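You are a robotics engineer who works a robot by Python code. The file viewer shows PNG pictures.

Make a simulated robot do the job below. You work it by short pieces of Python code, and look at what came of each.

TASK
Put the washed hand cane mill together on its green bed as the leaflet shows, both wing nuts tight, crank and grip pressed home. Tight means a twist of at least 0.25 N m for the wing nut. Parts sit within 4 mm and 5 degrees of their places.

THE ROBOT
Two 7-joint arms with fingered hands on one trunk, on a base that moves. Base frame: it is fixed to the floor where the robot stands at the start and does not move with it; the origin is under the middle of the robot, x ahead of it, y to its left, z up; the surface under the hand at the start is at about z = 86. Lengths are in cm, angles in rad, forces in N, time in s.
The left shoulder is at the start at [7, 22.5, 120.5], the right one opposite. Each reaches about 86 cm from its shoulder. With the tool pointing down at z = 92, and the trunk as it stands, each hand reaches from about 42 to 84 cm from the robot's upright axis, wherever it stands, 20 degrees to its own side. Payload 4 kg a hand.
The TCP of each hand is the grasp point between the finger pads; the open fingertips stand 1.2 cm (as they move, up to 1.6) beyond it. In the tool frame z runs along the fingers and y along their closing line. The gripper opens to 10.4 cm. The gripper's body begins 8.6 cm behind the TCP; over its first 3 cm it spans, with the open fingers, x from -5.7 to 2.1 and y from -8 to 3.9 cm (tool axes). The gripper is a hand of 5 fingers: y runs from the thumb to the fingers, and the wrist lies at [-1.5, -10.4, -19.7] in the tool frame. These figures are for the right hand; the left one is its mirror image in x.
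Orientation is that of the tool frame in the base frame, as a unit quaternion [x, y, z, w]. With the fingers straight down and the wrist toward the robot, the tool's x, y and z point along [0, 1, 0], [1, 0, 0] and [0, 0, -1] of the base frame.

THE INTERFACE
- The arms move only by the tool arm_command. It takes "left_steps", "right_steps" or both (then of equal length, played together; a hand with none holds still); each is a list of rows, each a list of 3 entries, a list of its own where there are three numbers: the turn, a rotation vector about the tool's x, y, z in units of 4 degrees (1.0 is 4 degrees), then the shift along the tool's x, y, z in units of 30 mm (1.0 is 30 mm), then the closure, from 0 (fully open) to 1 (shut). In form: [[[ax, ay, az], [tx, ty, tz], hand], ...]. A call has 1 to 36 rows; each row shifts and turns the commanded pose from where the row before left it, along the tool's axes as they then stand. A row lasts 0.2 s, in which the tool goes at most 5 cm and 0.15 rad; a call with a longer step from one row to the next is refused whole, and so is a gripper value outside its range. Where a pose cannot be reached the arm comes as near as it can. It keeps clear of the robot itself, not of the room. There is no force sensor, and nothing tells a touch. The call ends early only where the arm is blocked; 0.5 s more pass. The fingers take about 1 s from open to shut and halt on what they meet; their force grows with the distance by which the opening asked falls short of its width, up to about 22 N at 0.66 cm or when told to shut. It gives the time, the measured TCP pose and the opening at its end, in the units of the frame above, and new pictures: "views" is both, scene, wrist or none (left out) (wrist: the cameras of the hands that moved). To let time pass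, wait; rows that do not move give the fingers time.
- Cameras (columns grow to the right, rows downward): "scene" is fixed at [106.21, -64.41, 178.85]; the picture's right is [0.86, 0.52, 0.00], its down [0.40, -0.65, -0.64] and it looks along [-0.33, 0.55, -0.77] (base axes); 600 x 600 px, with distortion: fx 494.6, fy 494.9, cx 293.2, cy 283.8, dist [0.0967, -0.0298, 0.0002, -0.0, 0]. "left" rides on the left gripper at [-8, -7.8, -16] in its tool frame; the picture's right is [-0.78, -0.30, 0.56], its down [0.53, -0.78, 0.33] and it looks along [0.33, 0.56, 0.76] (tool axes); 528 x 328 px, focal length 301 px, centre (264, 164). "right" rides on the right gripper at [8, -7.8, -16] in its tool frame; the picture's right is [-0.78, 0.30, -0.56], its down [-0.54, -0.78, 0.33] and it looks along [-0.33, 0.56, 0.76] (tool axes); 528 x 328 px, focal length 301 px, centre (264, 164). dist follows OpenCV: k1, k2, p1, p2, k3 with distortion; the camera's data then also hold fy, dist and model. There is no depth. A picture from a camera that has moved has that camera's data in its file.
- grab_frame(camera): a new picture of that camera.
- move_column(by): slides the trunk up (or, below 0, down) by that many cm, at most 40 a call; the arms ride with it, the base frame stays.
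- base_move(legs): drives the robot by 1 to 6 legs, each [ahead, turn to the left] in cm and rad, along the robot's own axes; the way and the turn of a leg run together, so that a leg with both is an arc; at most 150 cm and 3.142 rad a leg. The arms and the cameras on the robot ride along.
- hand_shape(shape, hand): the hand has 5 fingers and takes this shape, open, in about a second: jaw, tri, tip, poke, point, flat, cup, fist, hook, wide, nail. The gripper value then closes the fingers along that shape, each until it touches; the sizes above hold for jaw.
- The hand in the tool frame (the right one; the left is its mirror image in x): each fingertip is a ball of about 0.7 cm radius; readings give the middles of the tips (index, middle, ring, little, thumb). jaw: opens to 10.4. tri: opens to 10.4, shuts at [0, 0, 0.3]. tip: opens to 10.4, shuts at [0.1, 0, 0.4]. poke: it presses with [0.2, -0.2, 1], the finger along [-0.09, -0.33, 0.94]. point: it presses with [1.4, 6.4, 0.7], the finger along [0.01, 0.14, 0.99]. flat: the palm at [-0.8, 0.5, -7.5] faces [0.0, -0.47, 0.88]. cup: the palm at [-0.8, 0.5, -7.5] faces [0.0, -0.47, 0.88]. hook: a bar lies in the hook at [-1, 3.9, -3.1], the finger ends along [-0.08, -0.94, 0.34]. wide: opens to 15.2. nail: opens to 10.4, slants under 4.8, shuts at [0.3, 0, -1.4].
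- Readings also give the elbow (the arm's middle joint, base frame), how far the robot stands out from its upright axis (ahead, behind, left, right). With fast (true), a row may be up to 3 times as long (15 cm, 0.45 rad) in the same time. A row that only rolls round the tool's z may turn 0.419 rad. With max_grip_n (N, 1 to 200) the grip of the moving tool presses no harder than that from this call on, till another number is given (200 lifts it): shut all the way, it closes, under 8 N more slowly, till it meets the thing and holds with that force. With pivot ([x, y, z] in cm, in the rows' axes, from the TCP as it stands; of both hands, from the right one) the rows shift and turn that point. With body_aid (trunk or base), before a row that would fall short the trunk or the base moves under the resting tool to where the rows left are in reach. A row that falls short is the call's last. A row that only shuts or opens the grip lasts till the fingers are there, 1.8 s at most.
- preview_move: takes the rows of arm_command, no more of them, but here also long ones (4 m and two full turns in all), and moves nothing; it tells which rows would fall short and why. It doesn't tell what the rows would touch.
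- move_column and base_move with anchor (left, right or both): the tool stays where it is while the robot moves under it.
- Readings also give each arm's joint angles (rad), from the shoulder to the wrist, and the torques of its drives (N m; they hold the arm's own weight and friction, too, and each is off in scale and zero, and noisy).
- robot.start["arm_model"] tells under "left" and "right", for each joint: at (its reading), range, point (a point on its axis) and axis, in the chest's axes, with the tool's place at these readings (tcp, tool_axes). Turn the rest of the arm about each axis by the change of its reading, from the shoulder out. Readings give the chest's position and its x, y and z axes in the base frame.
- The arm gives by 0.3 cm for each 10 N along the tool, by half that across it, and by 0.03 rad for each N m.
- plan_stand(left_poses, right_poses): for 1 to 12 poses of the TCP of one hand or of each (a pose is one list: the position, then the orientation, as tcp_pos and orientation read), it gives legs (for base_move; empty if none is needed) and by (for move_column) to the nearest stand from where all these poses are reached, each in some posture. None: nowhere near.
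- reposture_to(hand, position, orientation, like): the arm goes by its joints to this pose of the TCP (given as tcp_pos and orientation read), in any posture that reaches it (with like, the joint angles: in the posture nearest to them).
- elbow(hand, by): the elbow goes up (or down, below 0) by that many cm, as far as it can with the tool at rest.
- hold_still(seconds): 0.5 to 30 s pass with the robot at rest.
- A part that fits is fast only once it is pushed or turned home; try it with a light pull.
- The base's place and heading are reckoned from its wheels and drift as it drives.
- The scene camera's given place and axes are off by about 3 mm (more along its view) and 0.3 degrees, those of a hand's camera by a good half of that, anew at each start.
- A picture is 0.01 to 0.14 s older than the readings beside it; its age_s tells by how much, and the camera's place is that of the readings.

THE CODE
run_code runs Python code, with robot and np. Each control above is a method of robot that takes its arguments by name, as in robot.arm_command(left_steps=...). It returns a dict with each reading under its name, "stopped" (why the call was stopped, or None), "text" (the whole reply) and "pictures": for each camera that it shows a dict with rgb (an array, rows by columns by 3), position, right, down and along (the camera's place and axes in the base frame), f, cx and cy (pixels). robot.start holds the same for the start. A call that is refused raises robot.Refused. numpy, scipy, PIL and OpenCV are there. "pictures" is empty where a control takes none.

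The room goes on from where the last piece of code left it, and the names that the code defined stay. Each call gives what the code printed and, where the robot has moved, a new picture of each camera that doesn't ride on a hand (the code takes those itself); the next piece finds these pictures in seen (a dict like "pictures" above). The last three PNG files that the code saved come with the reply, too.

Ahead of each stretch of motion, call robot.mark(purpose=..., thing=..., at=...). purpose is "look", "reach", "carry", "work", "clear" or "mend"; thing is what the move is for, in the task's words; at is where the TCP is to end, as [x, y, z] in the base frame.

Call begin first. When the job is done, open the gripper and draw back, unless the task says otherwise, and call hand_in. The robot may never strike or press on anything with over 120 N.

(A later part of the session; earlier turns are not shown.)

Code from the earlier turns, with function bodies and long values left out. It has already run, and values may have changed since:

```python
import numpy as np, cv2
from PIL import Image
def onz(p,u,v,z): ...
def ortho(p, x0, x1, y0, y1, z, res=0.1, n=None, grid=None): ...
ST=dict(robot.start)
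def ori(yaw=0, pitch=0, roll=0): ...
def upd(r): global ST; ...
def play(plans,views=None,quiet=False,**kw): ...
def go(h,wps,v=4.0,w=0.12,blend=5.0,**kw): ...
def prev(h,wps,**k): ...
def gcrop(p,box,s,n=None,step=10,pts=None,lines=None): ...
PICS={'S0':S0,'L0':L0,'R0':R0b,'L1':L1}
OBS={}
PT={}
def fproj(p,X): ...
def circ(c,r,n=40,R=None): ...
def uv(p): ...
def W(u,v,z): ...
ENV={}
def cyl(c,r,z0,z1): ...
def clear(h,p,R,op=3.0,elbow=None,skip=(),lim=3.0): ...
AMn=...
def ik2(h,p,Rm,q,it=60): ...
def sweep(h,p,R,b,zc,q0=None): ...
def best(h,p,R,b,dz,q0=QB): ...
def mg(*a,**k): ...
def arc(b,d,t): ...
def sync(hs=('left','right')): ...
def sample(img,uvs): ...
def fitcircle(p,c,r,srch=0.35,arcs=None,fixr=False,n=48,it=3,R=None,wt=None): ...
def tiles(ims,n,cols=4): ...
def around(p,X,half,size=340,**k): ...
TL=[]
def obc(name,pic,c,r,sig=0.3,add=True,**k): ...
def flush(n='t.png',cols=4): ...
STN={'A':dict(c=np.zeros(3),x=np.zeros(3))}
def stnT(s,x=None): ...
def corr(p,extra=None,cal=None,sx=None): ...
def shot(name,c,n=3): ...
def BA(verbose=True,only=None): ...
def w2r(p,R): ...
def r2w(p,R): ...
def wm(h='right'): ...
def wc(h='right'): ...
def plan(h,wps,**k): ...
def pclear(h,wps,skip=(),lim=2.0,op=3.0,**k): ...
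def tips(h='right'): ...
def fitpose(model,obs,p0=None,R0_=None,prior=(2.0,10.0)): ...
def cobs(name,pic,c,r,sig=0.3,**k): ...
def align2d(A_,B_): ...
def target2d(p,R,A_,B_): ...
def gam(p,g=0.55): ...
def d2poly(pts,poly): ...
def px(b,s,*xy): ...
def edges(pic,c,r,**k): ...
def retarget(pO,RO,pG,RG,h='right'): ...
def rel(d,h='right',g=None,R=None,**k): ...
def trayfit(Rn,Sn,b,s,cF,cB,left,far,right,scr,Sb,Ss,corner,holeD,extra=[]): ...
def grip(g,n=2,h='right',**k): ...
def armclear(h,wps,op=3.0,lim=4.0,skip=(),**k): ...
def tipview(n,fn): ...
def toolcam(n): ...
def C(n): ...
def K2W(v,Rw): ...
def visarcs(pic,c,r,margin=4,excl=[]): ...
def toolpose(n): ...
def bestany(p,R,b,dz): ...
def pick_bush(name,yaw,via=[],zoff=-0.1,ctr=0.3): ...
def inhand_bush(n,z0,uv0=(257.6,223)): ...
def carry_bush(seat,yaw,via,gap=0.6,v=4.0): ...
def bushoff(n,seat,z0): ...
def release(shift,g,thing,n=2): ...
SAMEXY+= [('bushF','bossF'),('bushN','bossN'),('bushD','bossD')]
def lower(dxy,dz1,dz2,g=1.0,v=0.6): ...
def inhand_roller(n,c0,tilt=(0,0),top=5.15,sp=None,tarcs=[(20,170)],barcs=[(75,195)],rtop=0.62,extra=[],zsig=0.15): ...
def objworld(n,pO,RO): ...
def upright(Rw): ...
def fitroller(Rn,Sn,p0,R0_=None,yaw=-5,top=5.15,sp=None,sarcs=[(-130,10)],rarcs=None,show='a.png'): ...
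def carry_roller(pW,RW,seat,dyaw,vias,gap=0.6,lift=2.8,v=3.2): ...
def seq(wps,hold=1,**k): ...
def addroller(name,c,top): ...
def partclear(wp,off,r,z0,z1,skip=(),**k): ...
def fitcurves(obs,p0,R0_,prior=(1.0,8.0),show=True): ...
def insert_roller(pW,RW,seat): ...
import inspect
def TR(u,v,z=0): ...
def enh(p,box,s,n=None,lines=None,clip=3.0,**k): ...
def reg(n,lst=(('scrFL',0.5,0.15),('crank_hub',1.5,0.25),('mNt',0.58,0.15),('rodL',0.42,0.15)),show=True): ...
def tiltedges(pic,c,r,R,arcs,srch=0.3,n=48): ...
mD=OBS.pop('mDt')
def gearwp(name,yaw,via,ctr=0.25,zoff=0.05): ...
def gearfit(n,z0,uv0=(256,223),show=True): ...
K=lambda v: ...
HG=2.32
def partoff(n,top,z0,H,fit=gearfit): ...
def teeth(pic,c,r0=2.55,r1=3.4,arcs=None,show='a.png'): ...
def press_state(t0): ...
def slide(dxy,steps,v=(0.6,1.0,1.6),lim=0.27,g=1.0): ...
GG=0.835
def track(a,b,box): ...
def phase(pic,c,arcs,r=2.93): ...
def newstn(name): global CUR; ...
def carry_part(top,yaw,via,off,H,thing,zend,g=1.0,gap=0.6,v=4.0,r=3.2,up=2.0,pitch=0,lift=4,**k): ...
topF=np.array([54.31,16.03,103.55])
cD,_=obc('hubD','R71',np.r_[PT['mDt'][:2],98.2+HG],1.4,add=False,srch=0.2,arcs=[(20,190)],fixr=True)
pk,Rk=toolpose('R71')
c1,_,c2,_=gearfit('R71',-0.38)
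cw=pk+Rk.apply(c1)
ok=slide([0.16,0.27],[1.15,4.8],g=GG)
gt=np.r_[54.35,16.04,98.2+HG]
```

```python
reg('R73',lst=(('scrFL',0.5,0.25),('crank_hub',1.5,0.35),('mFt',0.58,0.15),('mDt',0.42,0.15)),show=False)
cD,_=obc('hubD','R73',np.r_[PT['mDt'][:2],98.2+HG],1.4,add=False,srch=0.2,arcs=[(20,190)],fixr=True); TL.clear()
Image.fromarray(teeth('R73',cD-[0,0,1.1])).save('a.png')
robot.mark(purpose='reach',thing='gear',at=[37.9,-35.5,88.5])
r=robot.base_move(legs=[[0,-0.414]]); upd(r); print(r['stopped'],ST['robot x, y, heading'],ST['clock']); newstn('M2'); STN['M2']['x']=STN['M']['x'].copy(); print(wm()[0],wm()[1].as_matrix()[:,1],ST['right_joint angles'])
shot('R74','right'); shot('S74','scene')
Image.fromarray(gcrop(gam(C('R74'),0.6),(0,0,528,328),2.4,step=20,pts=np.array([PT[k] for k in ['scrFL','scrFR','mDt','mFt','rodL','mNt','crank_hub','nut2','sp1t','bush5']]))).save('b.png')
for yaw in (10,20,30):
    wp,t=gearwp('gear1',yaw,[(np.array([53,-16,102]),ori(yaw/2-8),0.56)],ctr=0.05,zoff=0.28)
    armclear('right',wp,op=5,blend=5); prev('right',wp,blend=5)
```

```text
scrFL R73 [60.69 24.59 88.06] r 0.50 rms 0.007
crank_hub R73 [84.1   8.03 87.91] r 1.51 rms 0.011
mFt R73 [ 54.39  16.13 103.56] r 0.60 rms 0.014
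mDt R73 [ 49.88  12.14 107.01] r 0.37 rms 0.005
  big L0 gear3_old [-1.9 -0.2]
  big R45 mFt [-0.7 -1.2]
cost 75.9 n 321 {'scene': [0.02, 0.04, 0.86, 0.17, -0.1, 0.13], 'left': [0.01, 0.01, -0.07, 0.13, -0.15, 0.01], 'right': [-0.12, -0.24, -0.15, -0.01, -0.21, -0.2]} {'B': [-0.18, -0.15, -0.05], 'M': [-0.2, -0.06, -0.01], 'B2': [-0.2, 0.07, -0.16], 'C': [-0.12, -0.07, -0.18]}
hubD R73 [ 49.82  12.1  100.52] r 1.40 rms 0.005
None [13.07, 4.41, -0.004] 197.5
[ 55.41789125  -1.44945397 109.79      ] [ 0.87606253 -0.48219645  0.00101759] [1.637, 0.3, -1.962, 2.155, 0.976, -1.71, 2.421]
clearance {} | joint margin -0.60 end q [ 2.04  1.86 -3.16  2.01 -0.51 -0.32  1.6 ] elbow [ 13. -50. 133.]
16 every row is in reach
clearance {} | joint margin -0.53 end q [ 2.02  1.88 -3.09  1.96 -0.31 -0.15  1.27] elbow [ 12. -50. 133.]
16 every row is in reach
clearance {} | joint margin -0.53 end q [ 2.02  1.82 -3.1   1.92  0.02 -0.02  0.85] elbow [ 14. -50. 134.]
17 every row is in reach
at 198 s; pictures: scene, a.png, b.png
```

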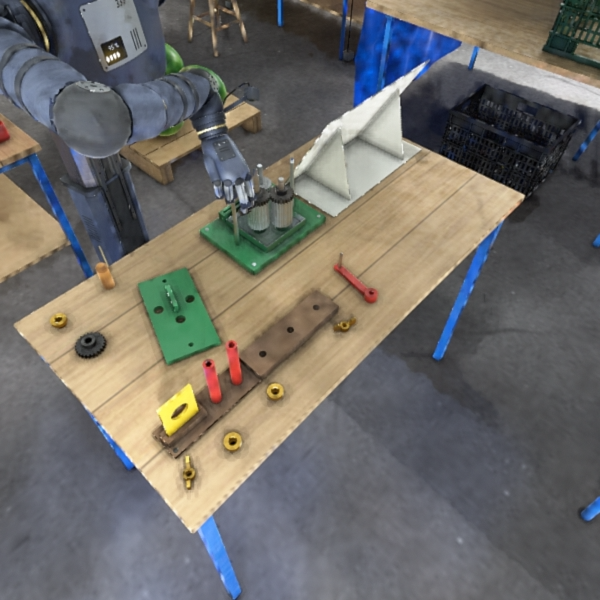

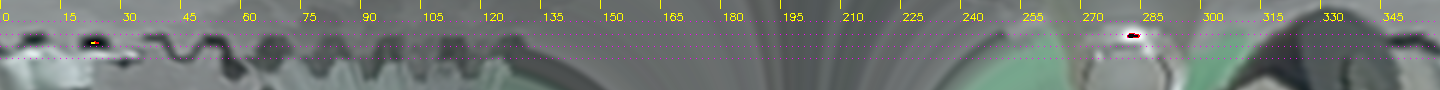

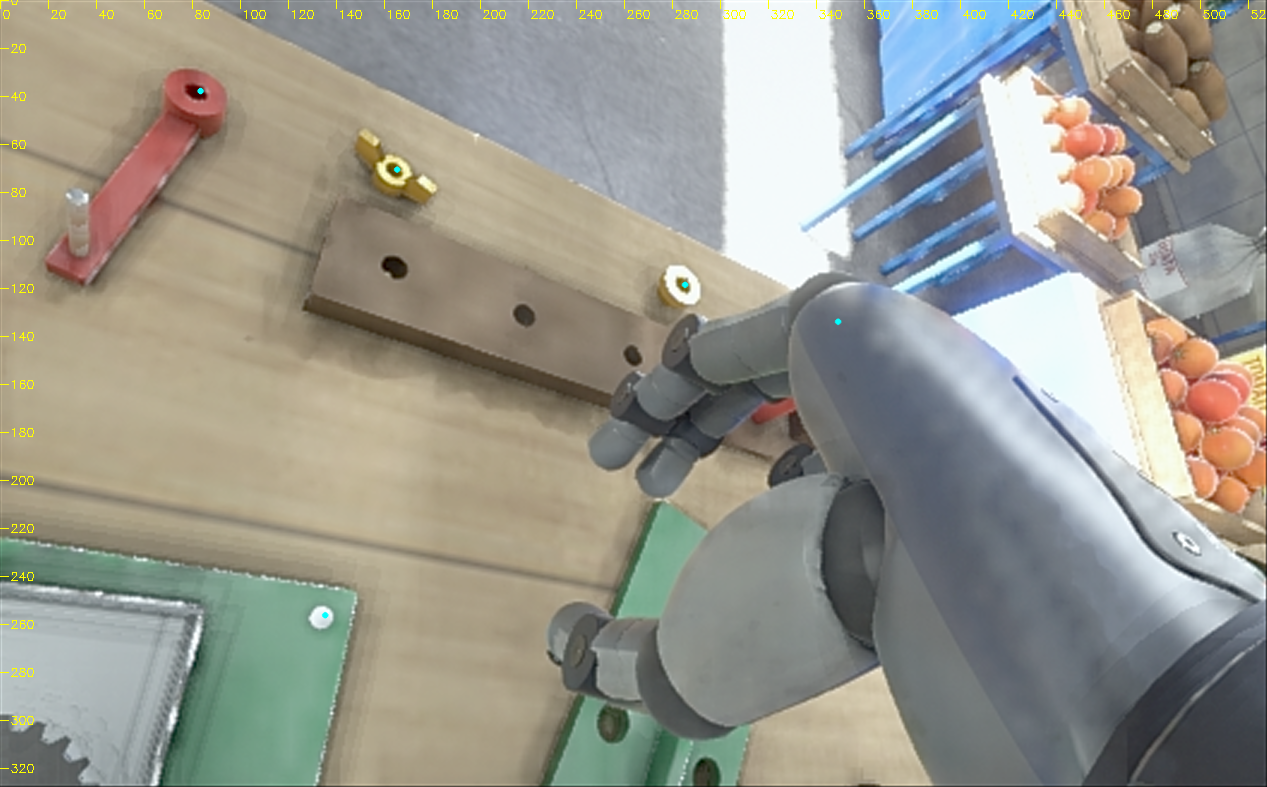

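```python
reg('R74',lst=(('scrFR',0.5,0.3),('crank_hub',1.5,0.4),('nut2',1.06,0.3),('bush5',1.65,0.35)))
print(AMn['right']['lo'],AMn['right']['hi'])
def qpath(wps,h='right',every=2,q=None,**k):
    q=np.array(ST[h+'_joint angles']) if q is None else q; ch=np.array(ST['chest position']); A_=np.array(ST['chest axes']); lo,hi=AMn[h]['lo'],AMn[h]['hi']; out=[]
    for p,R,g in plan(h,wps,**k):
        for it in range(6):
            q,err,P_=ik2(h,A_@(p-ch),A_@R.as_matrix(),q,10)
            q2=np.clip(q,lo+0.12,hi-0.12)
            if np.allclose(q2,q): break
            q=q2+(q2-q)*1.0
        out.append((r2w(p,R)[0].round(0),q.round(2),(A_.T@P_[3]+ch).round(0)))
    for o in out[::-1][::every][::-1]: print(*o)
for yaw in (-10,5):
    wp,t=gearwp('gear1',yaw,[(np.array([53,-16,102]),ori(yaw/2-12),0.56)],ctr=0.05,zoff=0.28); print(yaw); qpath(wp,blend=5,every=3); prev('right',wp,blend=5)
```

```text
scrFR R74 [55.44  1.28 88.05] r 0.50 rms 0.008
crank_hub R74 [83.87  8.22 87.91] r 1.49 rms 0.010
nut2 R74 [82.66 -2.77 87.2 ] r 1.07 rms 0.019
bush5 R74 [ 78.37 -24.86  88.02] r 1.71 rms 0.017
  big L0 gear3_old [-1.9 -0.1]
  big R45 mFt [-0.7 -1.2]
cost 76.3 n 329 {'scene': [0.03, 0.04, 0.87, 0.16, -0.1, 0.13], 'left': [0.01, 0.01, -0.07, 0.14, -0.15, 0.01], 'right': [-0.11, -0.25, -0.15, -0.01, -0.2, -0.2]} {'B': [-0.18, -0.15, -0.05], 'M': [-0.21, -0.06, -0.01], 'B2': [-0.2, 0.07, -0.16], 'C': [-0.13, -0.07, -0.19], 'M2': [-0.12, -0.15, -0.09]}
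[-1.15192 -0.40143 -2.56563  0.03491 -2.86234 -2.00713 -3.00197] [2.96706 2.56563 2.56563 2.51327 2.86234 2.00713 3.00197]
-10
[ 55.  -3. 109.] [ 1.63  0.33 -1.98  2.18  0.95 -1.69  2.41] [ 52. -27. 140.]
[ 54. -11. 105.] [ 1.62  0.6  -2.22  2.33  0.62 -1.51  2.32] [ 48. -36. 139.]
[ 50. -20. 100.] [ 1.54  0.97 -2.45  2.39  0.19 -1.33  2.17] [ 40. -45. 137.]
[ 43. -29.  95.] [ 1.3   1.4  -2.44  2.35 -0.21 -1.05  2.  ] [ 26. -50. 136.]
[ 38. -35.  92.] [ 1.15  1.57 -2.45  2.19 -0.52 -0.8   2.13] [ 21. -51. 137.]
[ 38. -36.  89.] [ 1.05  1.44 -2.45  2.08 -0.6  -0.85  2.29] [ 24. -51. 135.]
16 every row is in reach
5
[ 55.  -3. 109.] [ 1.63  0.33 -1.99  2.18  0.94 -1.69  2.41] [ 52. -27. 140.]
[ 54. -11. 105.] [ 1.64  0.63 -2.25  2.34  0.57 -1.46  2.25] [ 48. -36. 140.]
[ 50. -20. 100.] [ 1.54  1.06 -2.45  2.39  0.12 -1.19  1.99] [ 38. -46. 137.]
[ 43. -29.  95.] [ 1.33  1.49 -2.44  2.31 -0.26 -0.82  1.81] [ 24. -51. 136.]
[ 38. -35.  92.] [ 1.19  1.64 -2.45  2.14 -0.66 -0.55  2.01] [ 19. -51. 138.]
[ 38. -35.  89.] [ 1.08  1.5  -2.45  2.03 -0.8  -0.63  2.23] [ 23. -51. 136.]
16 every row is in reach
at 198 s; pictures: scene, r.png
```

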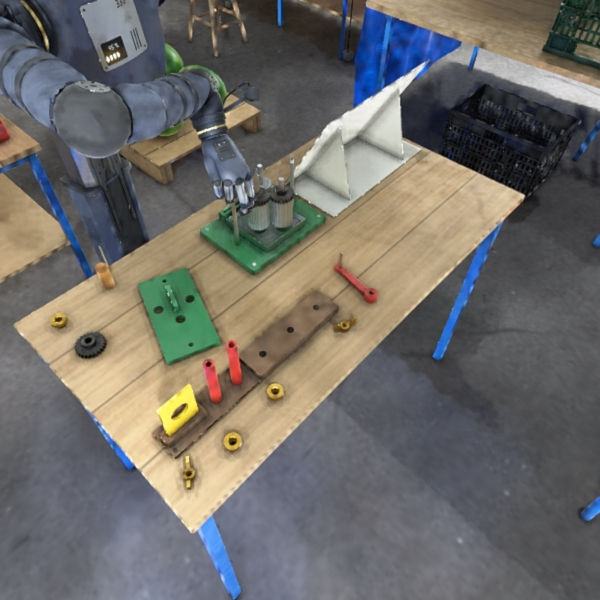

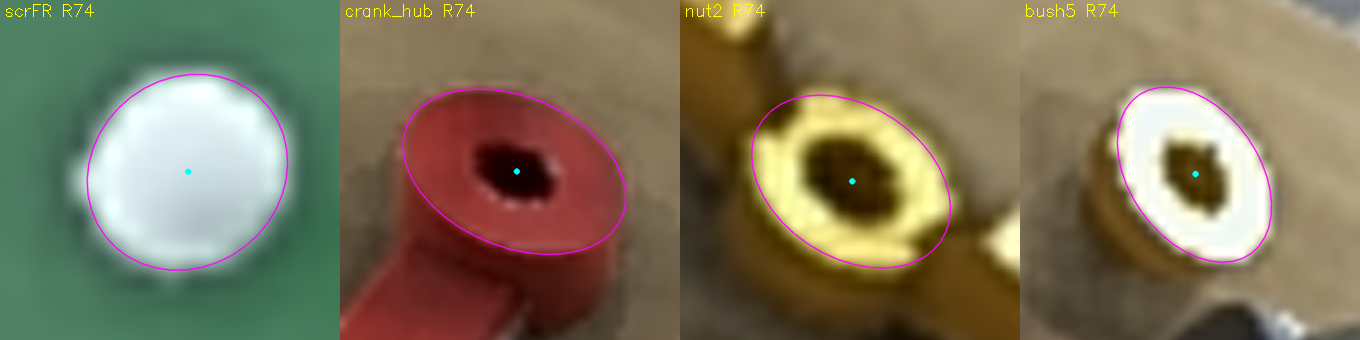

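```python
wp,t=gearwp('gear1',-3,[(np.array([54.5,-17,102]),ori(-15),0.56)],ctr=0.0,zoff=0.25)
wp[-2]=(wp[-2][0],wp[-2][1],0.56,4.0); wp[-1]=(wp[-1][0],wp[-1][1],0.62,1.5)
armclear('right',wp,op=5,blend=5)
if prev('right',wp,blend=5):
    go('right',wp,blend=5); print(ST['right_fingertips'],ST['right_joint angles'])
    shot('R75','right'); z0=88.29-wm()[0][2]; print(z0,gearfit('R75',z0)); TL.clear()
    Image.fromarray(gcrop(gam(C('R75'),0.55),(190,170,300,300),8)).save('a.png')
```

```text
clearance {} | joint margin -0.49 end q [ 1.49  1.29 -3.    2.06 -0.73 -0.89  2.47] elbow [ 30. -50. 136.]
16 every row is in reach
t=201.2 right tcp [ 37.93 -35.3   88.47] err [-0.16  0.01 -0.06] rot err [ 0.1 -0.1 -0.2] w 3.87
[[0.89, 2.64, 0.44], [-0.73, 2.68, 0.41], [-2.51, -0.64, -5.55], [-3.64, -0.9, -6.13], [-0.05, -2.63, 0.33]] [0.892, 1.491, -2.262, 2.059, -0.691, -0.733, 2.234]
inhand R75_t [-0.19  0.29 -0.18] r 1.45 rms 0.021
inhand R75_t [-0.06  0.27 -0.18] r 0.89 rms 0.019
-0.1799999999999926 (array([-0.19324197,  0.28838845, -0.18      ]), np.float64(1.4546615727898542), array([-0.05788299,  0.27194361, -0.18      ]), np.float64(0.8884396509557387))
at 201 s; pictures: scene, a.png
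```

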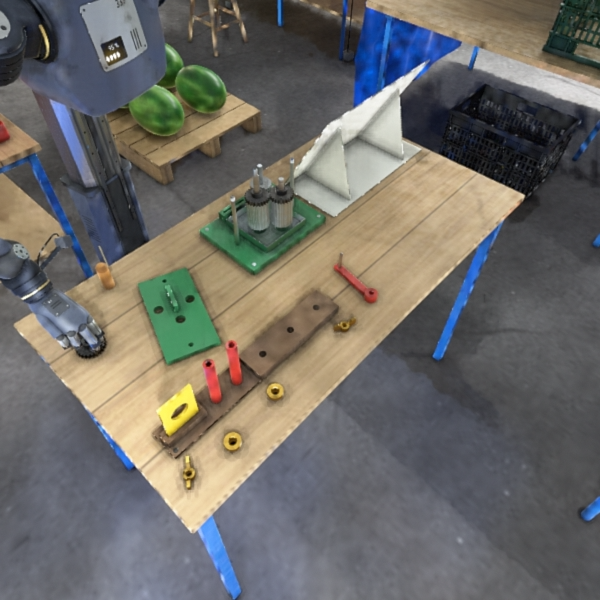

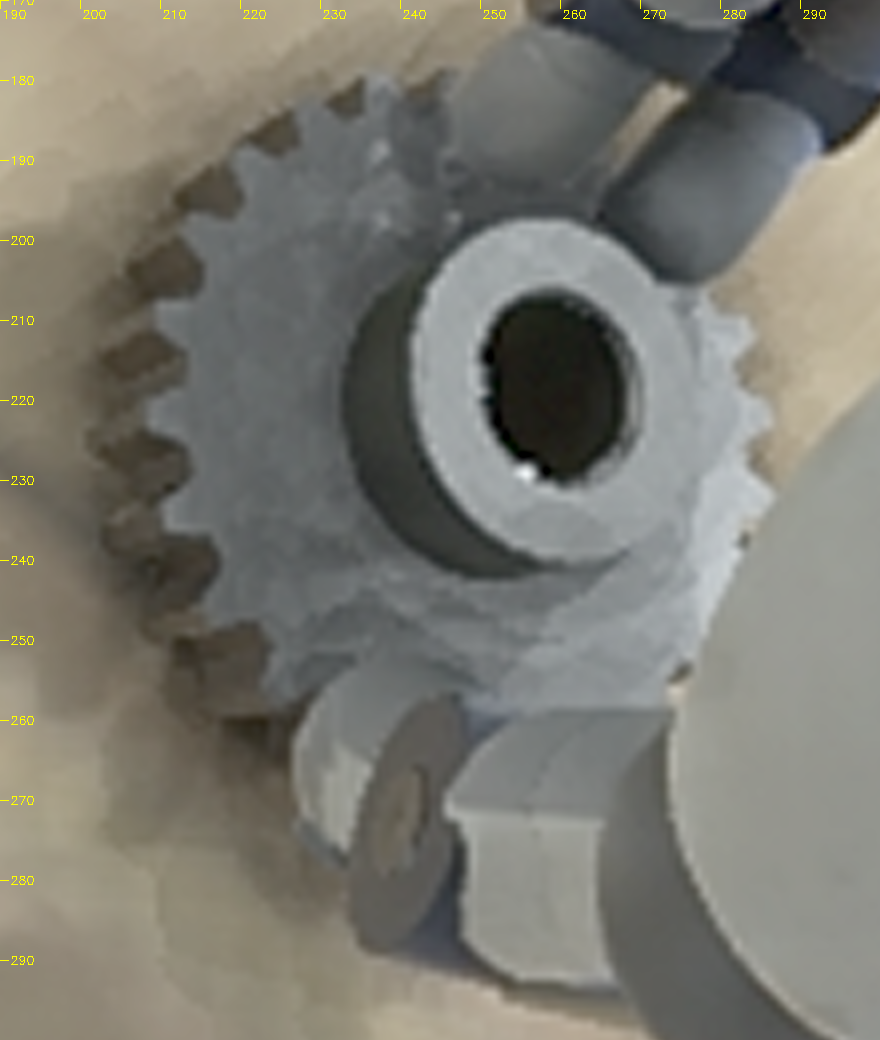

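```python
c1,_,c2,_=gearfit('R75',-0.18,uv0=(259.5,218.5)); TL.clear()
pc,Rc_=wc(); c=w2r(pc+K2W(np.array([c1[0]-0.05,c1[1]*0.7,0]),Rc_),Rc_)
play({'right':[(c[0],c[1],g) for g in (0.66,0.73,GG,GG)]}); print(ST['right_fingertips'])
shot('R76','right'); z0=88.29-wm()[0][2]; c1,_,c2,_=gearfit('R76',z0); TL.clear(); offG=c1.copy(); print(offG)
Image.fromarray(gcrop(gam(C('R76'),0.55),(190,170,300,300),8)).save('a.png')
Image.fromarray(teeth('R76_t',offG-[0,0,1.1])).save('b.png'); print(phase('R76_t',offG-[0,0,1.1],[(60,165)]),phase('R76_t',offG-[0,0,1.1],[(272,302)]))
```

```text
inhand R75_t [ 0.35 -0.08 -0.18] r 1.40 rms 0.006
inhand R75_t [ 0.36 -0.09 -0.18] r 0.82 rms 0.007
t=203.1 right tcp [ 38.33 -35.53  88.53] err [-0.06 -0.15  0.  ] rot err [ 0.1 -0.1 -0.2] w 2.10
[[0.87, 1.8, 0.49], [-0.98, 1.93, 0.36], [-2.45, -0.66, -6.34], [-3.65, -0.79, -6.8], [0.12, -1.59, 0.11]]
inhand R76_t [ 0.13 -0.02 -0.24] r 1.40 rms 0.022
inhand R76_t [ 0.15 -0.04 -0.24] r 0.82 rms 0.005
[ 0.12796384 -0.02405585 -0.24      ]
9.5 9.7
at 203 s; pictures: scene, a.png, b.png
```

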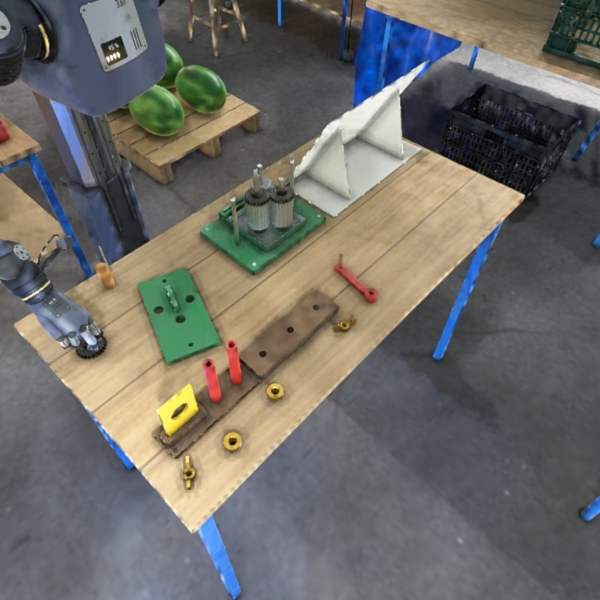

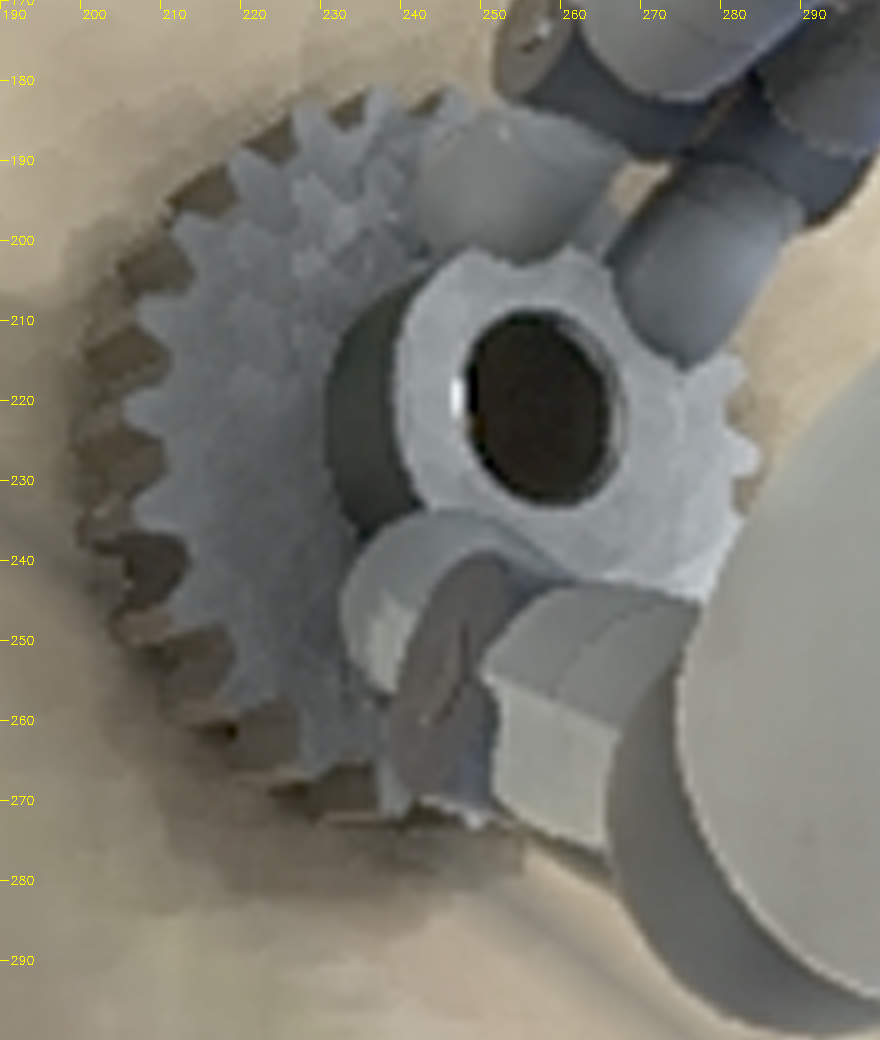

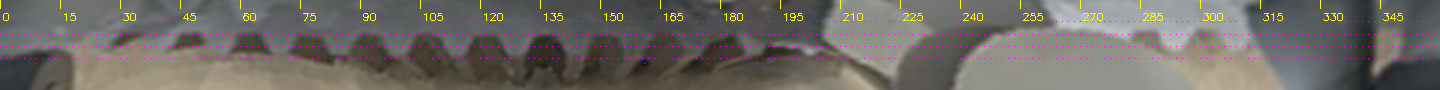

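```python
topN=np.array([47.14,17.6,103.55]); ENV['mD']=np.concatenate([cyl(PT['mDt'],2.8,90.2,98.15),cyl(PT['mDt'],0.65,98.15,105),cyl(PT['mDt'],0.48,105,107.05)])
for yaw in (50.1,65.1,80.1):
    Rp=ori(yaw); tgt=topN+[0,0,HG+0.6]-K2W(offG,Rp); pc,Rc_=wc()
    wp=[(pc+[0,0,4],Rc_,GG),(np.array([53,-16,103]),ori(10),GG),(np.array([51,5,110.5]),ori(yaw-15),GG),(tgt+[0,0,4],Rp,GG),(tgt-[0,0,6],Rp,GG)]
    print(yaw,[clear('right',tgt-[0,0,z],Rp,op=3.7,skip=('mN',)) for z in (3,6)]); prev('right',wp,blend=3); qpath(wp,blend=3,every=5)
```

```text
50.1 [[('mD', 'curl', 2.7)], [('mF', 'curl', 1.6), ('mD', 'palm', 1.2)]]
22 every row is in reach
[ 38. -35.  92.] [ 0.95  1.6  -2.23  2.16 -0.58 -0.67  2.07] [ 20. -51. 138.]
[ 49. -21. 100.] [ 1.18  1.31 -2.01  2.38  0.12 -0.97  1.52] [ 29. -50. 134.]
[ 52.  -4. 107.] [ 1.36  0.79 -1.87  2.39  0.49 -1.23  1.42] [ 44. -40. 133.]
[ 48.  14. 111.] [ 1.43  0.21 -1.76  2.16  0.71 -1.25  1.3 ] [ 52. -23. 134.]
[ 47.  18. 101.] [ 1.25  0.11 -1.92  1.96  0.48 -1.11  1.3 ] [ 51. -20. 128.]
65.1 [[('mD', 'thumb', 2.9)], [('mF', 'curl', 1.5), ('mD', 'palm', 1.7)]]
22 every row is in reach
[ 38. -35.  92.] [ 0.95  1.6  -2.22  2.16 -0.58 -0.67  2.07] [ 20. -51. 138.]
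[ 49. -21. 100.] [ 1.18  1.31 -2.01  2.38  0.13 -0.97  1.52] [ 29. -49. 134.]
[ 52.  -4. 107.] [ 1.4   0.83 -1.9   2.38  0.53 -1.08  1.27] [ 43. -41. 134.]
[ 48.  14. 111.] [ 1.51  0.27 -1.82  2.14  0.82 -0.99  1.05] [ 52. -25. 136.]
[ 47.  17. 101.] [ 1.3   0.15 -1.94  1.93  0.6  -0.88  1.02] [ 52. -21. 130.]
80.1 [[('mD', 'thumb', 2.0)], [('mF', 'curl', 2.1), ('mD', 'thumb', 1.6)]]
25 every row is in reach
[ 44. -27.  97.] [ 1.06  1.5  -2.09  2.34 -0.14 -0.82  1.67] [ 23. -51. 136.]
[ 53. -14. 104.] [ 1.31  1.08 -1.94  2.37  0.37 -1.05  1.39] [ 37. -46. 134.]
[ 52.  -1. 108.] [ 1.51  0.76 -1.93  2.32  0.7  -0.88  1.  ] [ 45. -39. 137.]
[ 48.  15. 111.] [ 1.61  0.26 -1.89  2.07  1.02 -0.73  0.71] [ 52. -25. 140.]
[ 47.  17. 101.] [ 1.39  0.15 -2.    1.87  0.81 -0.65  0.7 ] [ 52. -21. 132.]
at 203 s; pictures: scene
```

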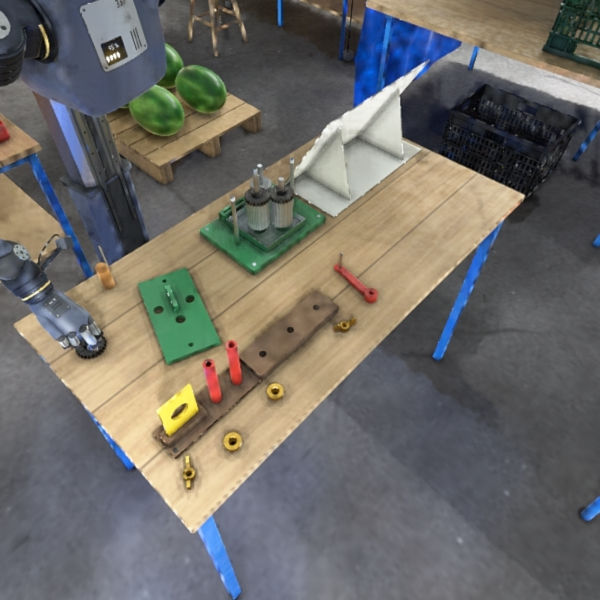

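```python
def even(lo,hi):
    tp=np.array(ST['right_fingertips']); w=ST['right_grip_width']; ok=lo<w<hi and abs(tp[0,1]-tp[1,1])<0.42; print('even',ok,w,tp[[0,1,4]].tolist()); return ok
robot.mark(purpose='carry',thing='gear',at=[47.1,17.5,100.8])
rel([0.3,0.3,2.5],g=GG,v=1.3)
if even(1.9,2.4):
    via=[(np.array([43,-30,97]),ori(2),GG),(np.array([54,-15,104]),ori(16),GG),(np.array([51.5,4,111]),ori(48),GG)]
    if carry_part(topN,65.1,via,offG,HG,'gear',100.8,g=GG,lift=0,up=4.2):
        shot('R77','right'); shot('S77','scene')
        Image.fromarray(gcrop(gam(C('R77'),0.7),(0,0,528,328),2.4,step=20,pts=np.array([PT[k] for k in ['scrFL','scrNL','mDt','rodL','mFt','crank_hub']]))).save('a.png')
```

```text
t=204.2 right tcp [ 38.56 -35.1   91.01] err [-0.13 -0.02 -0.02] rot err [ 0.1  0.1 -0.2] w 2.15
even True 2.15 [[0.85, 1.87, 0.38], [-1.03, 1.95, 0.39], [0.06, -1.47, 0.28]]
clearance {'mD': (1.7, 'palm', [47.0, 17.0, 101.0]), 'mN': (0.8, 'thumb', [47.0, 17.0, 103.0]), 'mF': (1.5, 'curl', [47.0, 17.0, 101.0])} | joint margin 0.13 end q [ 1.28  0.16 -1.92  1.93  0.6  -0.89  1.  ] elbow [ 51. -21. 129.]
part clearance {'mD': (2.3, [47.0, 17.0, 107.0])}
25 every row is in reach
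t=209.2 right tcp [ 47.12  17.8  106.9 ] err [-0.04  0.1   0.19] rot err [ 0.   0.  -0.4] w 2.15
[1.344, 0.18, -1.787, 2.037, 0.738, -1.016, 0.946] [52.08, -22.13, 130.84] [[0.77, 1.82, 0.35], [-0.78, 1.85, 0.44], [-2.45, -0.49, -6.61], [-3.66, -0.62, -6.98], [-0.01, -1.56, 0.26]]
at 209 s; pictures: scene, a.png
```

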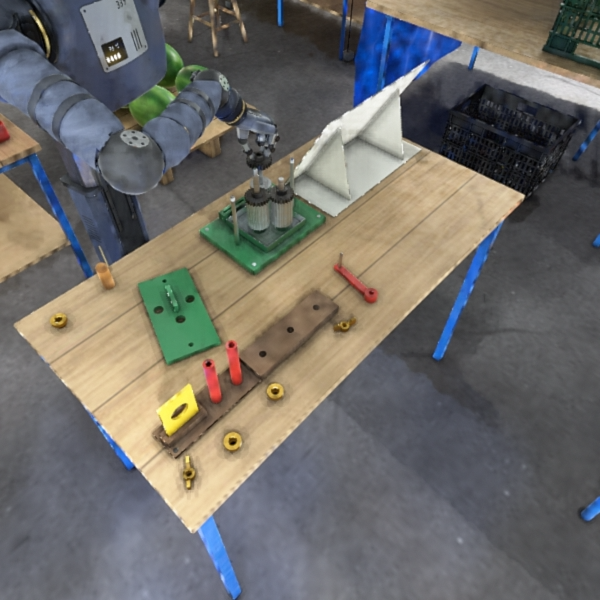

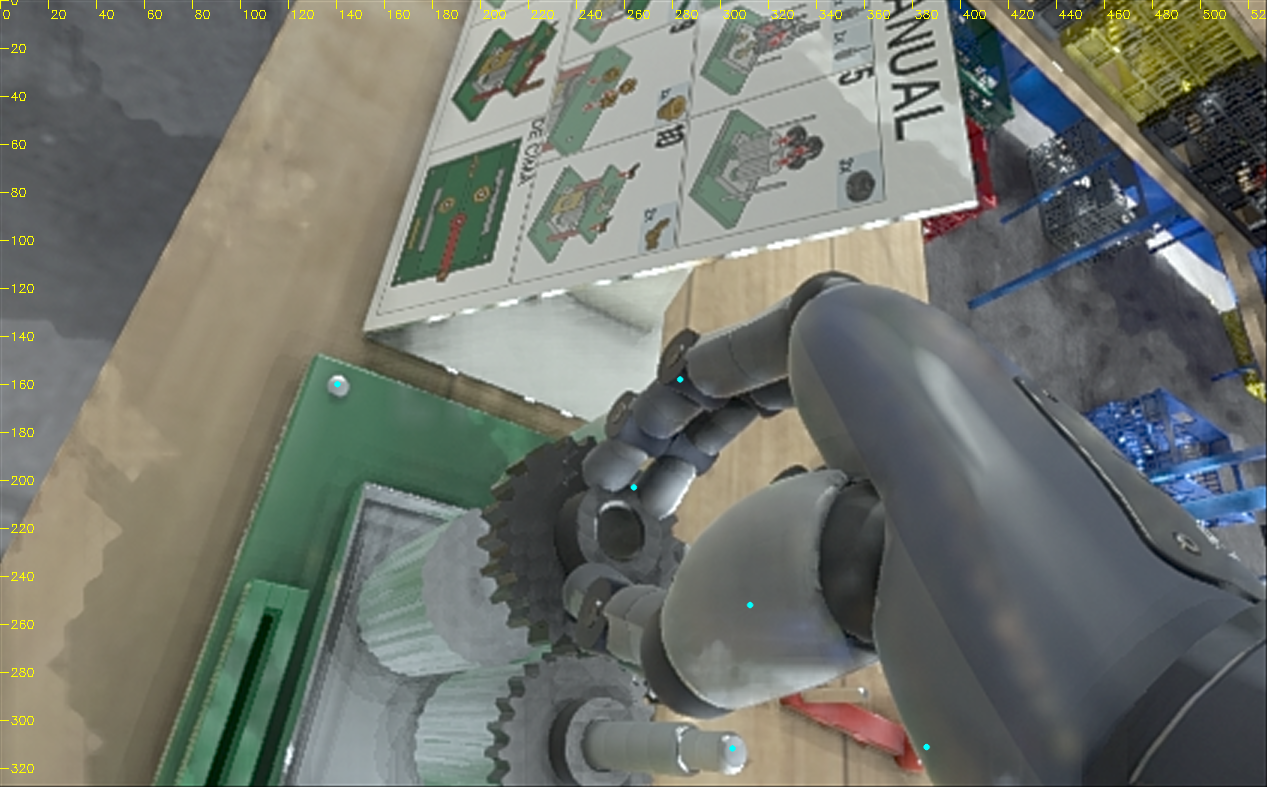

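```python
reg('R77',lst=(('scrNL',0.5,0.25),('mDt',0.38,0.15)),show=False)
def gearfit(n,z0,uv0=(256,223),show=True):
    k=n+'_t'; p=C(k); best_=None
    for du,dv in ((0,0),(3,0),(-3,0),(0,3),(0,-3)):
        c0,_,rms,_=fitcircle(p,onz(p,uv0[0]+du,uv0[1]+dv,z0),0.78,srch=0.3,fixr=True)
        if best_ is None or rms<best_[0]: best_=(rms,c0)
    c0=best_[1]; c1,r1=obc('inhand',k,c0,1.4,add=False,srch=0.12); c2,r2=obc('inhand',k,c0,0.82,add=False,srch=0.1)
    return c1,r1,c2,r2
d=partoff('R77',topN,-0.3,HG,fit=lambda n,z:gearfit(n,z,uv0=(259,222)))
cN,_=obc('drumN','R77',np.r_[topN[:2],98.2],2.76,add=False,srch=0.2,arcs=[(100,260)],fixr=True)
cD,_=obc('hubD','R77',np.r_[PT['mDt'][:2],98.2+HG],1.4,add=False,srch=0.2,arcs=[(90,260)],fixr=True)
flush()
pk,Rk=toolpose('R77'); c1,_,c2,_=gearfit('R77',-0.3,uv0=(259,222)); TL.clear(); cw=pk+Rk.apply(c1)
Image.fromarray(np.vstack([teeth('R77',cD-[0,0,1.1]),teeth('R77',cw-[0,0,1.1])])).save('a.png')
Image.fromarray(np.rot90(gcrop(C('R77'),(150,0,410,140),5,step=0))).save('b.png')
```

```text
scrNL R77 [43.35 28.26 88.05] r 0.50 rms 0.013
mDt R77 [ 49.93  12.01 107.03] r 0.38 rms 0.010
  big L0 gear3_old [-1.9 -0.1]
  big R45 mFt [-0.7 -1.2]
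cost 76.8 n 333 {'scene': [0.04, 0.06, 0.86, 0.16, -0.1, 0.14], 'left': [0.01, -0.0, -0.06, 0.14, -0.15, 0.01], 'right': [-0.11, -0.27, -0.13, -0.01, -0.19, -0.2]} {'B': [-0.19, -0.15, -0.05], 'M': [-0.21, -0.08, -0.01], 'B2': [-0.2, 0.05, -0.16], 'C': [-0.12, -0.09, -0.17], 'M2': [-0.15, -0.1, -0.11]}
inhand R77_t [ 0.2  -0.09 -0.3 ] r 1.38 rms 0.013
inhand R77_t [ 0.15 -0.12 -0.3 ] r 0.78 rms 0.011
inhand [ 0.17 -0.1  -0.3 ] tool [ 46.84  17.65 106.89] tilt [ 0.1 -0.1 64.8] read [ 47.    17.64 106.9 ] cmd [ 47.04  17.53 106.71] bottom - top [-0.13  0.17  0.72]
drumN R77 [47.13 17.6  98.2 ] r 2.76 rms 0.036
hubD R77 [ 49.83  12.11 100.52] r 1.40 rms 0.004
inhand R77_t [ 0.2  -0.09 -0.3 ] r 1.38 rms 0.013
inhand R77_t [ 0.15 -0.12 -0.3 ] r 0.78 rms 0.011
at 209 s; pictures: t.png, a.png, b.png
```

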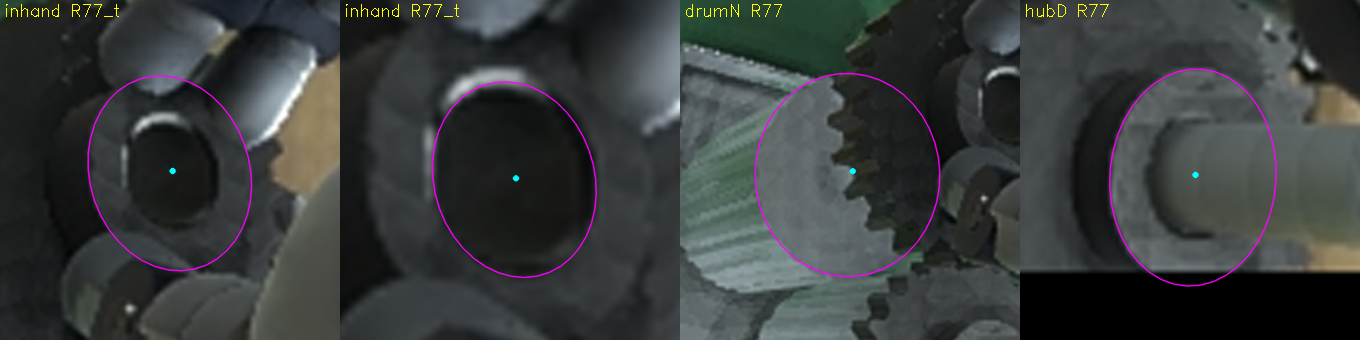

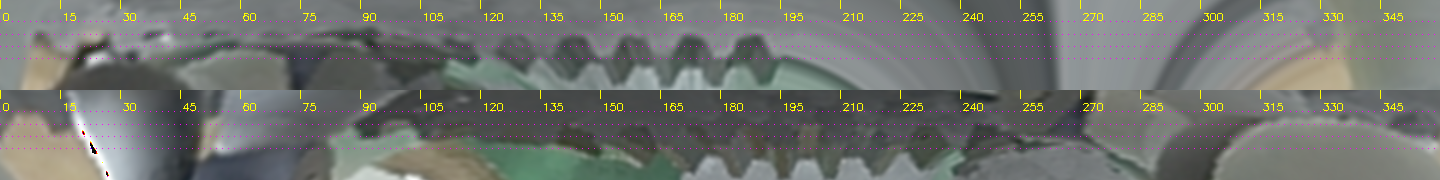

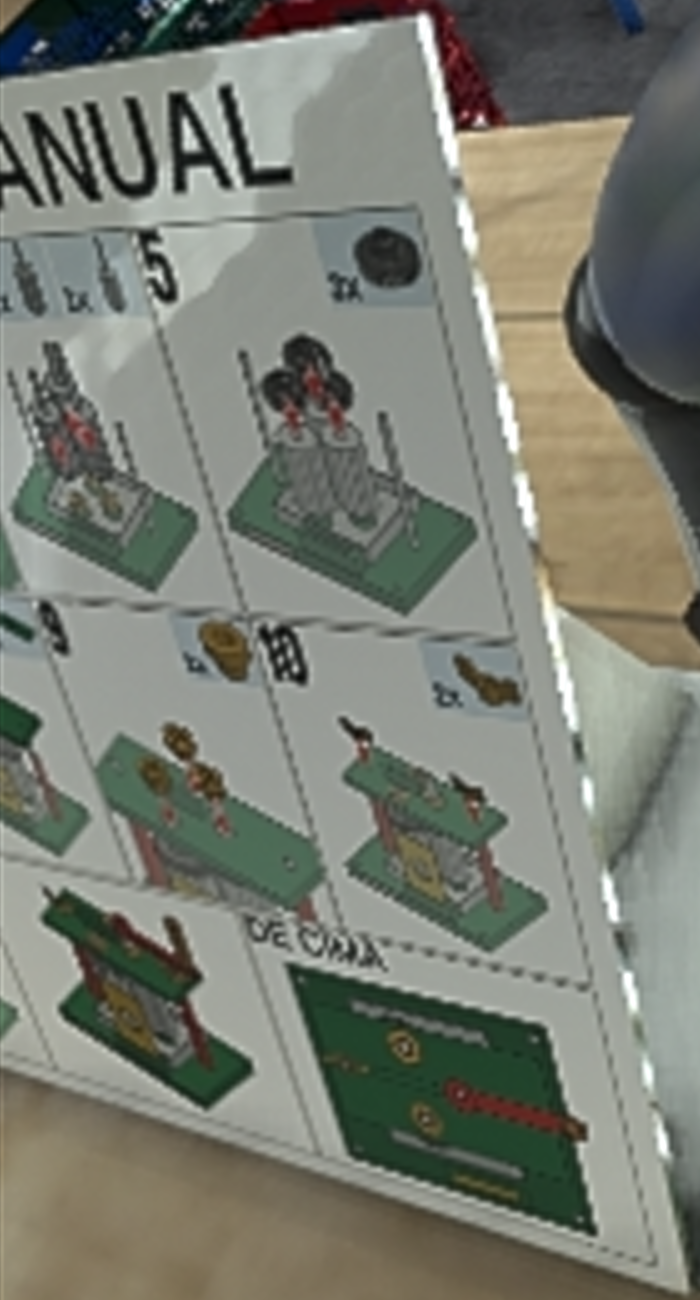

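```python
ok=slide([0.11,-0.15],[1.3,4.65],g=GG); print(ok,ST['right_fingertips'])
shot('R78','right'); shot('S78','scene')
gt=np.r_[47.14,17.6,98.2+HG]
Image.fromarray(gcrop(gam(C('R78'),0.6),(60,130,340,328),4,lines=[circ(gt,1.4),circ(gt-[0,0,1.1],3.1)])).save('a.png')
Image.fromarray(around(gam(C('S78'),0.7),gt,9,size=800,lines=[circ(gt-[0,0,1.1],3.1),circ(gt-[0,0,HG],3.1)])).save('b.png')
```

```text
t=210.5 right tcp [ 47.21  17.52 105.39] err [-0.06 -0.03 -0.02] rot err [ 0.   0.  -0.4] w 2.14
  dtorque [-0.37 -0.11 -0.37 -0.05 -0.02  0.07  0.01] ez -0.02
t=212.2 right tcp [ 47.18  17.52 100.97] err [-0.09 -0.03  0.21] rot err [ 0.   0.  -0.4] w 2.18
  dtorque [-0.64 -0.83 -1.26  0.64  0.27  0.   -0.05] ez 0.21
True [[0.77, 1.82, 0.35], [-0.86, 1.88, 0.28], [-2.45, -0.49, -6.61], [-3.66, -0.62, -6.98], [0.17, -1.65, 0.15]]
at 212 s; pictures: scene, a.png, b.png
```

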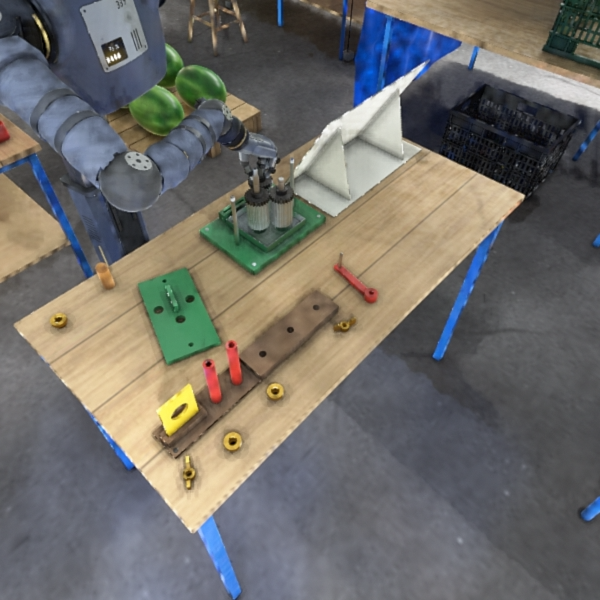

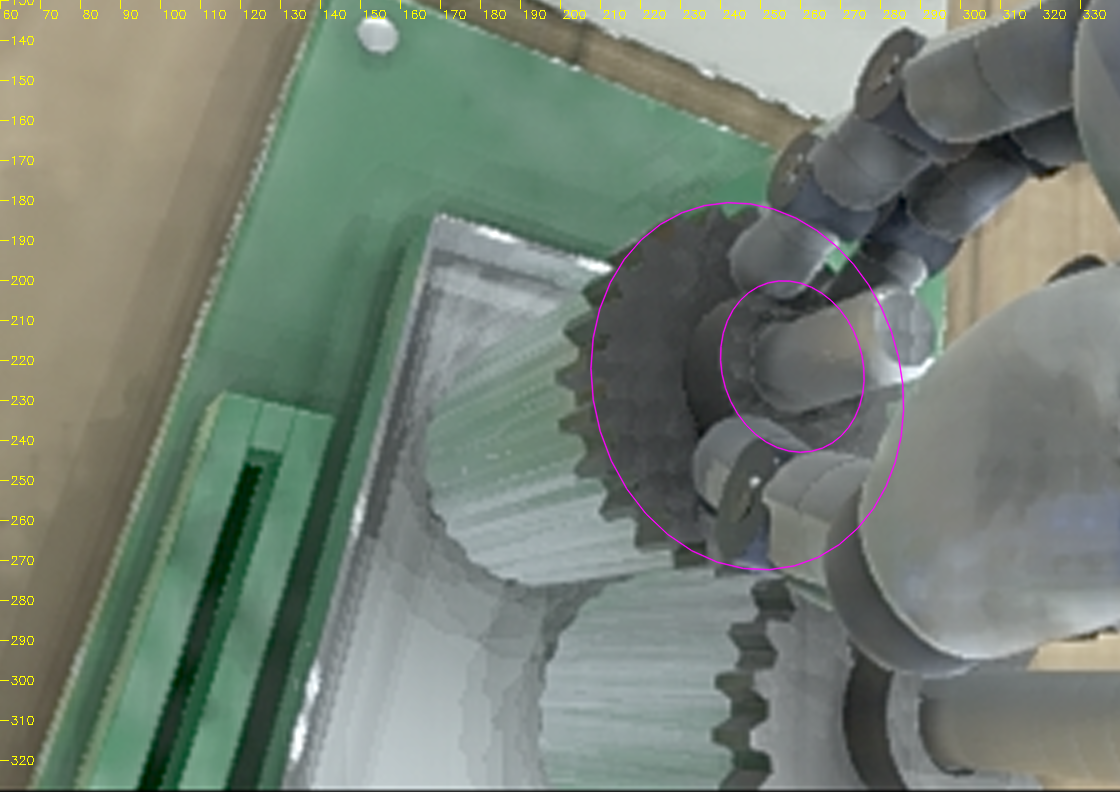

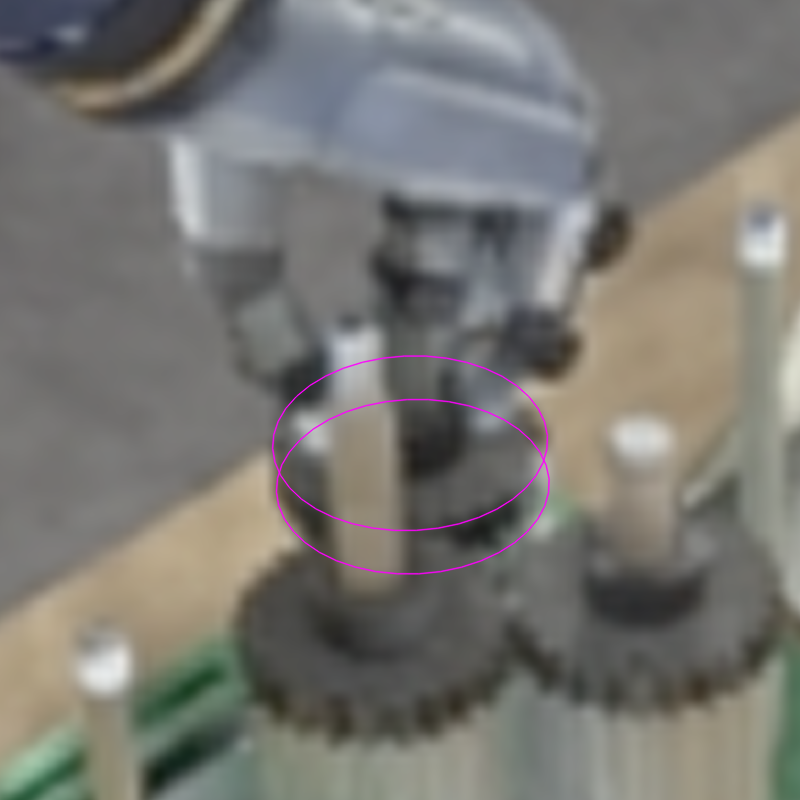

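```python
for nm,r_ in (('scrNL',0.5),): obc(nm,'R78',PT[nm],r_,srch=0.2)
obc('hubD','R78',np.r_[49.83,12.11,100.52],1.4,srch=0.2,arcs=[(90,230)],fixr=True,add=False); TL.clear()
BA(only=['zz'])
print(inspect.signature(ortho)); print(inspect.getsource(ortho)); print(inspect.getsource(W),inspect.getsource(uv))
X=W(36.1,22.5,90)
for k in PICS:
    if k[0] in 'RL':
        p=C(k)
        for nm,X in [('slot',W(36.1,22.5,90)),('yel',np.array([67.1,-39.7,95]))]:
            d=X-p['position']
            if d@p['along']>5:
                u,v=fproj(p,X)[0]
                if 5<u<523 and 5<v<335 and np.linalg.norm(d)<75: print(k,nm,int(u),int(v),int(np.linalg.norm(d)),end=' | '); TL.append(around(p,X,7,size=260)); cv2.putText(TL[-1],k+nm,(5,20),0,0.6,(255,255,0),1)
flush(cols=7)
```

```text
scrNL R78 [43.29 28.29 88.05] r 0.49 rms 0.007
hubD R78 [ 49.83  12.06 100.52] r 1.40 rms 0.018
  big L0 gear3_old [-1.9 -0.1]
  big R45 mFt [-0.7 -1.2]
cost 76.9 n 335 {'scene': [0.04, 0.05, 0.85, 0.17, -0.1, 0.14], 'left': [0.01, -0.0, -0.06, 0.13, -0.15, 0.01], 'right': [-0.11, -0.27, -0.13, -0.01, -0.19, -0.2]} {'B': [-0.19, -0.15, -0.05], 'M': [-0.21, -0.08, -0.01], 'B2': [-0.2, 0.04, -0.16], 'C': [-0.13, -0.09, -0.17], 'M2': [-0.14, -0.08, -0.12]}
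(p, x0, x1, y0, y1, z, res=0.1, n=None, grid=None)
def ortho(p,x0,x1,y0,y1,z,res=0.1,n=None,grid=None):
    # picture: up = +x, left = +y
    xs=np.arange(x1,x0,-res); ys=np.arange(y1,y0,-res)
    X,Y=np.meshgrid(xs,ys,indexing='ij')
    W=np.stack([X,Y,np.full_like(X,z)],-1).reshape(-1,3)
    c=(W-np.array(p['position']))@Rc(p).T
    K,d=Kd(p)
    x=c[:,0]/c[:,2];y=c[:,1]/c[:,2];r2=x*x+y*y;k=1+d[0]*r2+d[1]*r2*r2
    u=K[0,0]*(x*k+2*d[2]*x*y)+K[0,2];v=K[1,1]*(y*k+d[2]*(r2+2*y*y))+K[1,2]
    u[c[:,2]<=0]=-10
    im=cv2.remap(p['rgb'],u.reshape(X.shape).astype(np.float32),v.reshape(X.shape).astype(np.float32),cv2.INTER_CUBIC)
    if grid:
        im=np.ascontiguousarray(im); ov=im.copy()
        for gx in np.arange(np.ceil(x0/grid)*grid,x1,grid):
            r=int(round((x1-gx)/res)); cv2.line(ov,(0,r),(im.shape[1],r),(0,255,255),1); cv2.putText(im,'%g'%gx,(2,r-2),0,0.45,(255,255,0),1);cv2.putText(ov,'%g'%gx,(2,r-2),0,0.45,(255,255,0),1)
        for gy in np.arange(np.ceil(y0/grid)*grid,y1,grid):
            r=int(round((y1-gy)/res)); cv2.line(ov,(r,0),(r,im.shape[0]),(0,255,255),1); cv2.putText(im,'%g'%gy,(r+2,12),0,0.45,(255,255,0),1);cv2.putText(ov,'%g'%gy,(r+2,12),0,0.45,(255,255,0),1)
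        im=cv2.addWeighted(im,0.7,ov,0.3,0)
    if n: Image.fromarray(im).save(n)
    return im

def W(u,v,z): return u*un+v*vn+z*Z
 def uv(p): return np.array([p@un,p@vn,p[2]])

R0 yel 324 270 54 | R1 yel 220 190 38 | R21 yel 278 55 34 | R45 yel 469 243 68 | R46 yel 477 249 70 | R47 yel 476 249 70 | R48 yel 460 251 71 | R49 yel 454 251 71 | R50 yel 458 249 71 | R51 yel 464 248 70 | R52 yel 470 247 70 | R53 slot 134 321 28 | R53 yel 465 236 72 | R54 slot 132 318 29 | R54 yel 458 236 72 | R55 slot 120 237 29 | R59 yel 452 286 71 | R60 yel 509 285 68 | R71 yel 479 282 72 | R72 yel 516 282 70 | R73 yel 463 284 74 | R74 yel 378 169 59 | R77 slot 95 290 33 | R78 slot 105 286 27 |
at 212 s; pictures: t.png
```

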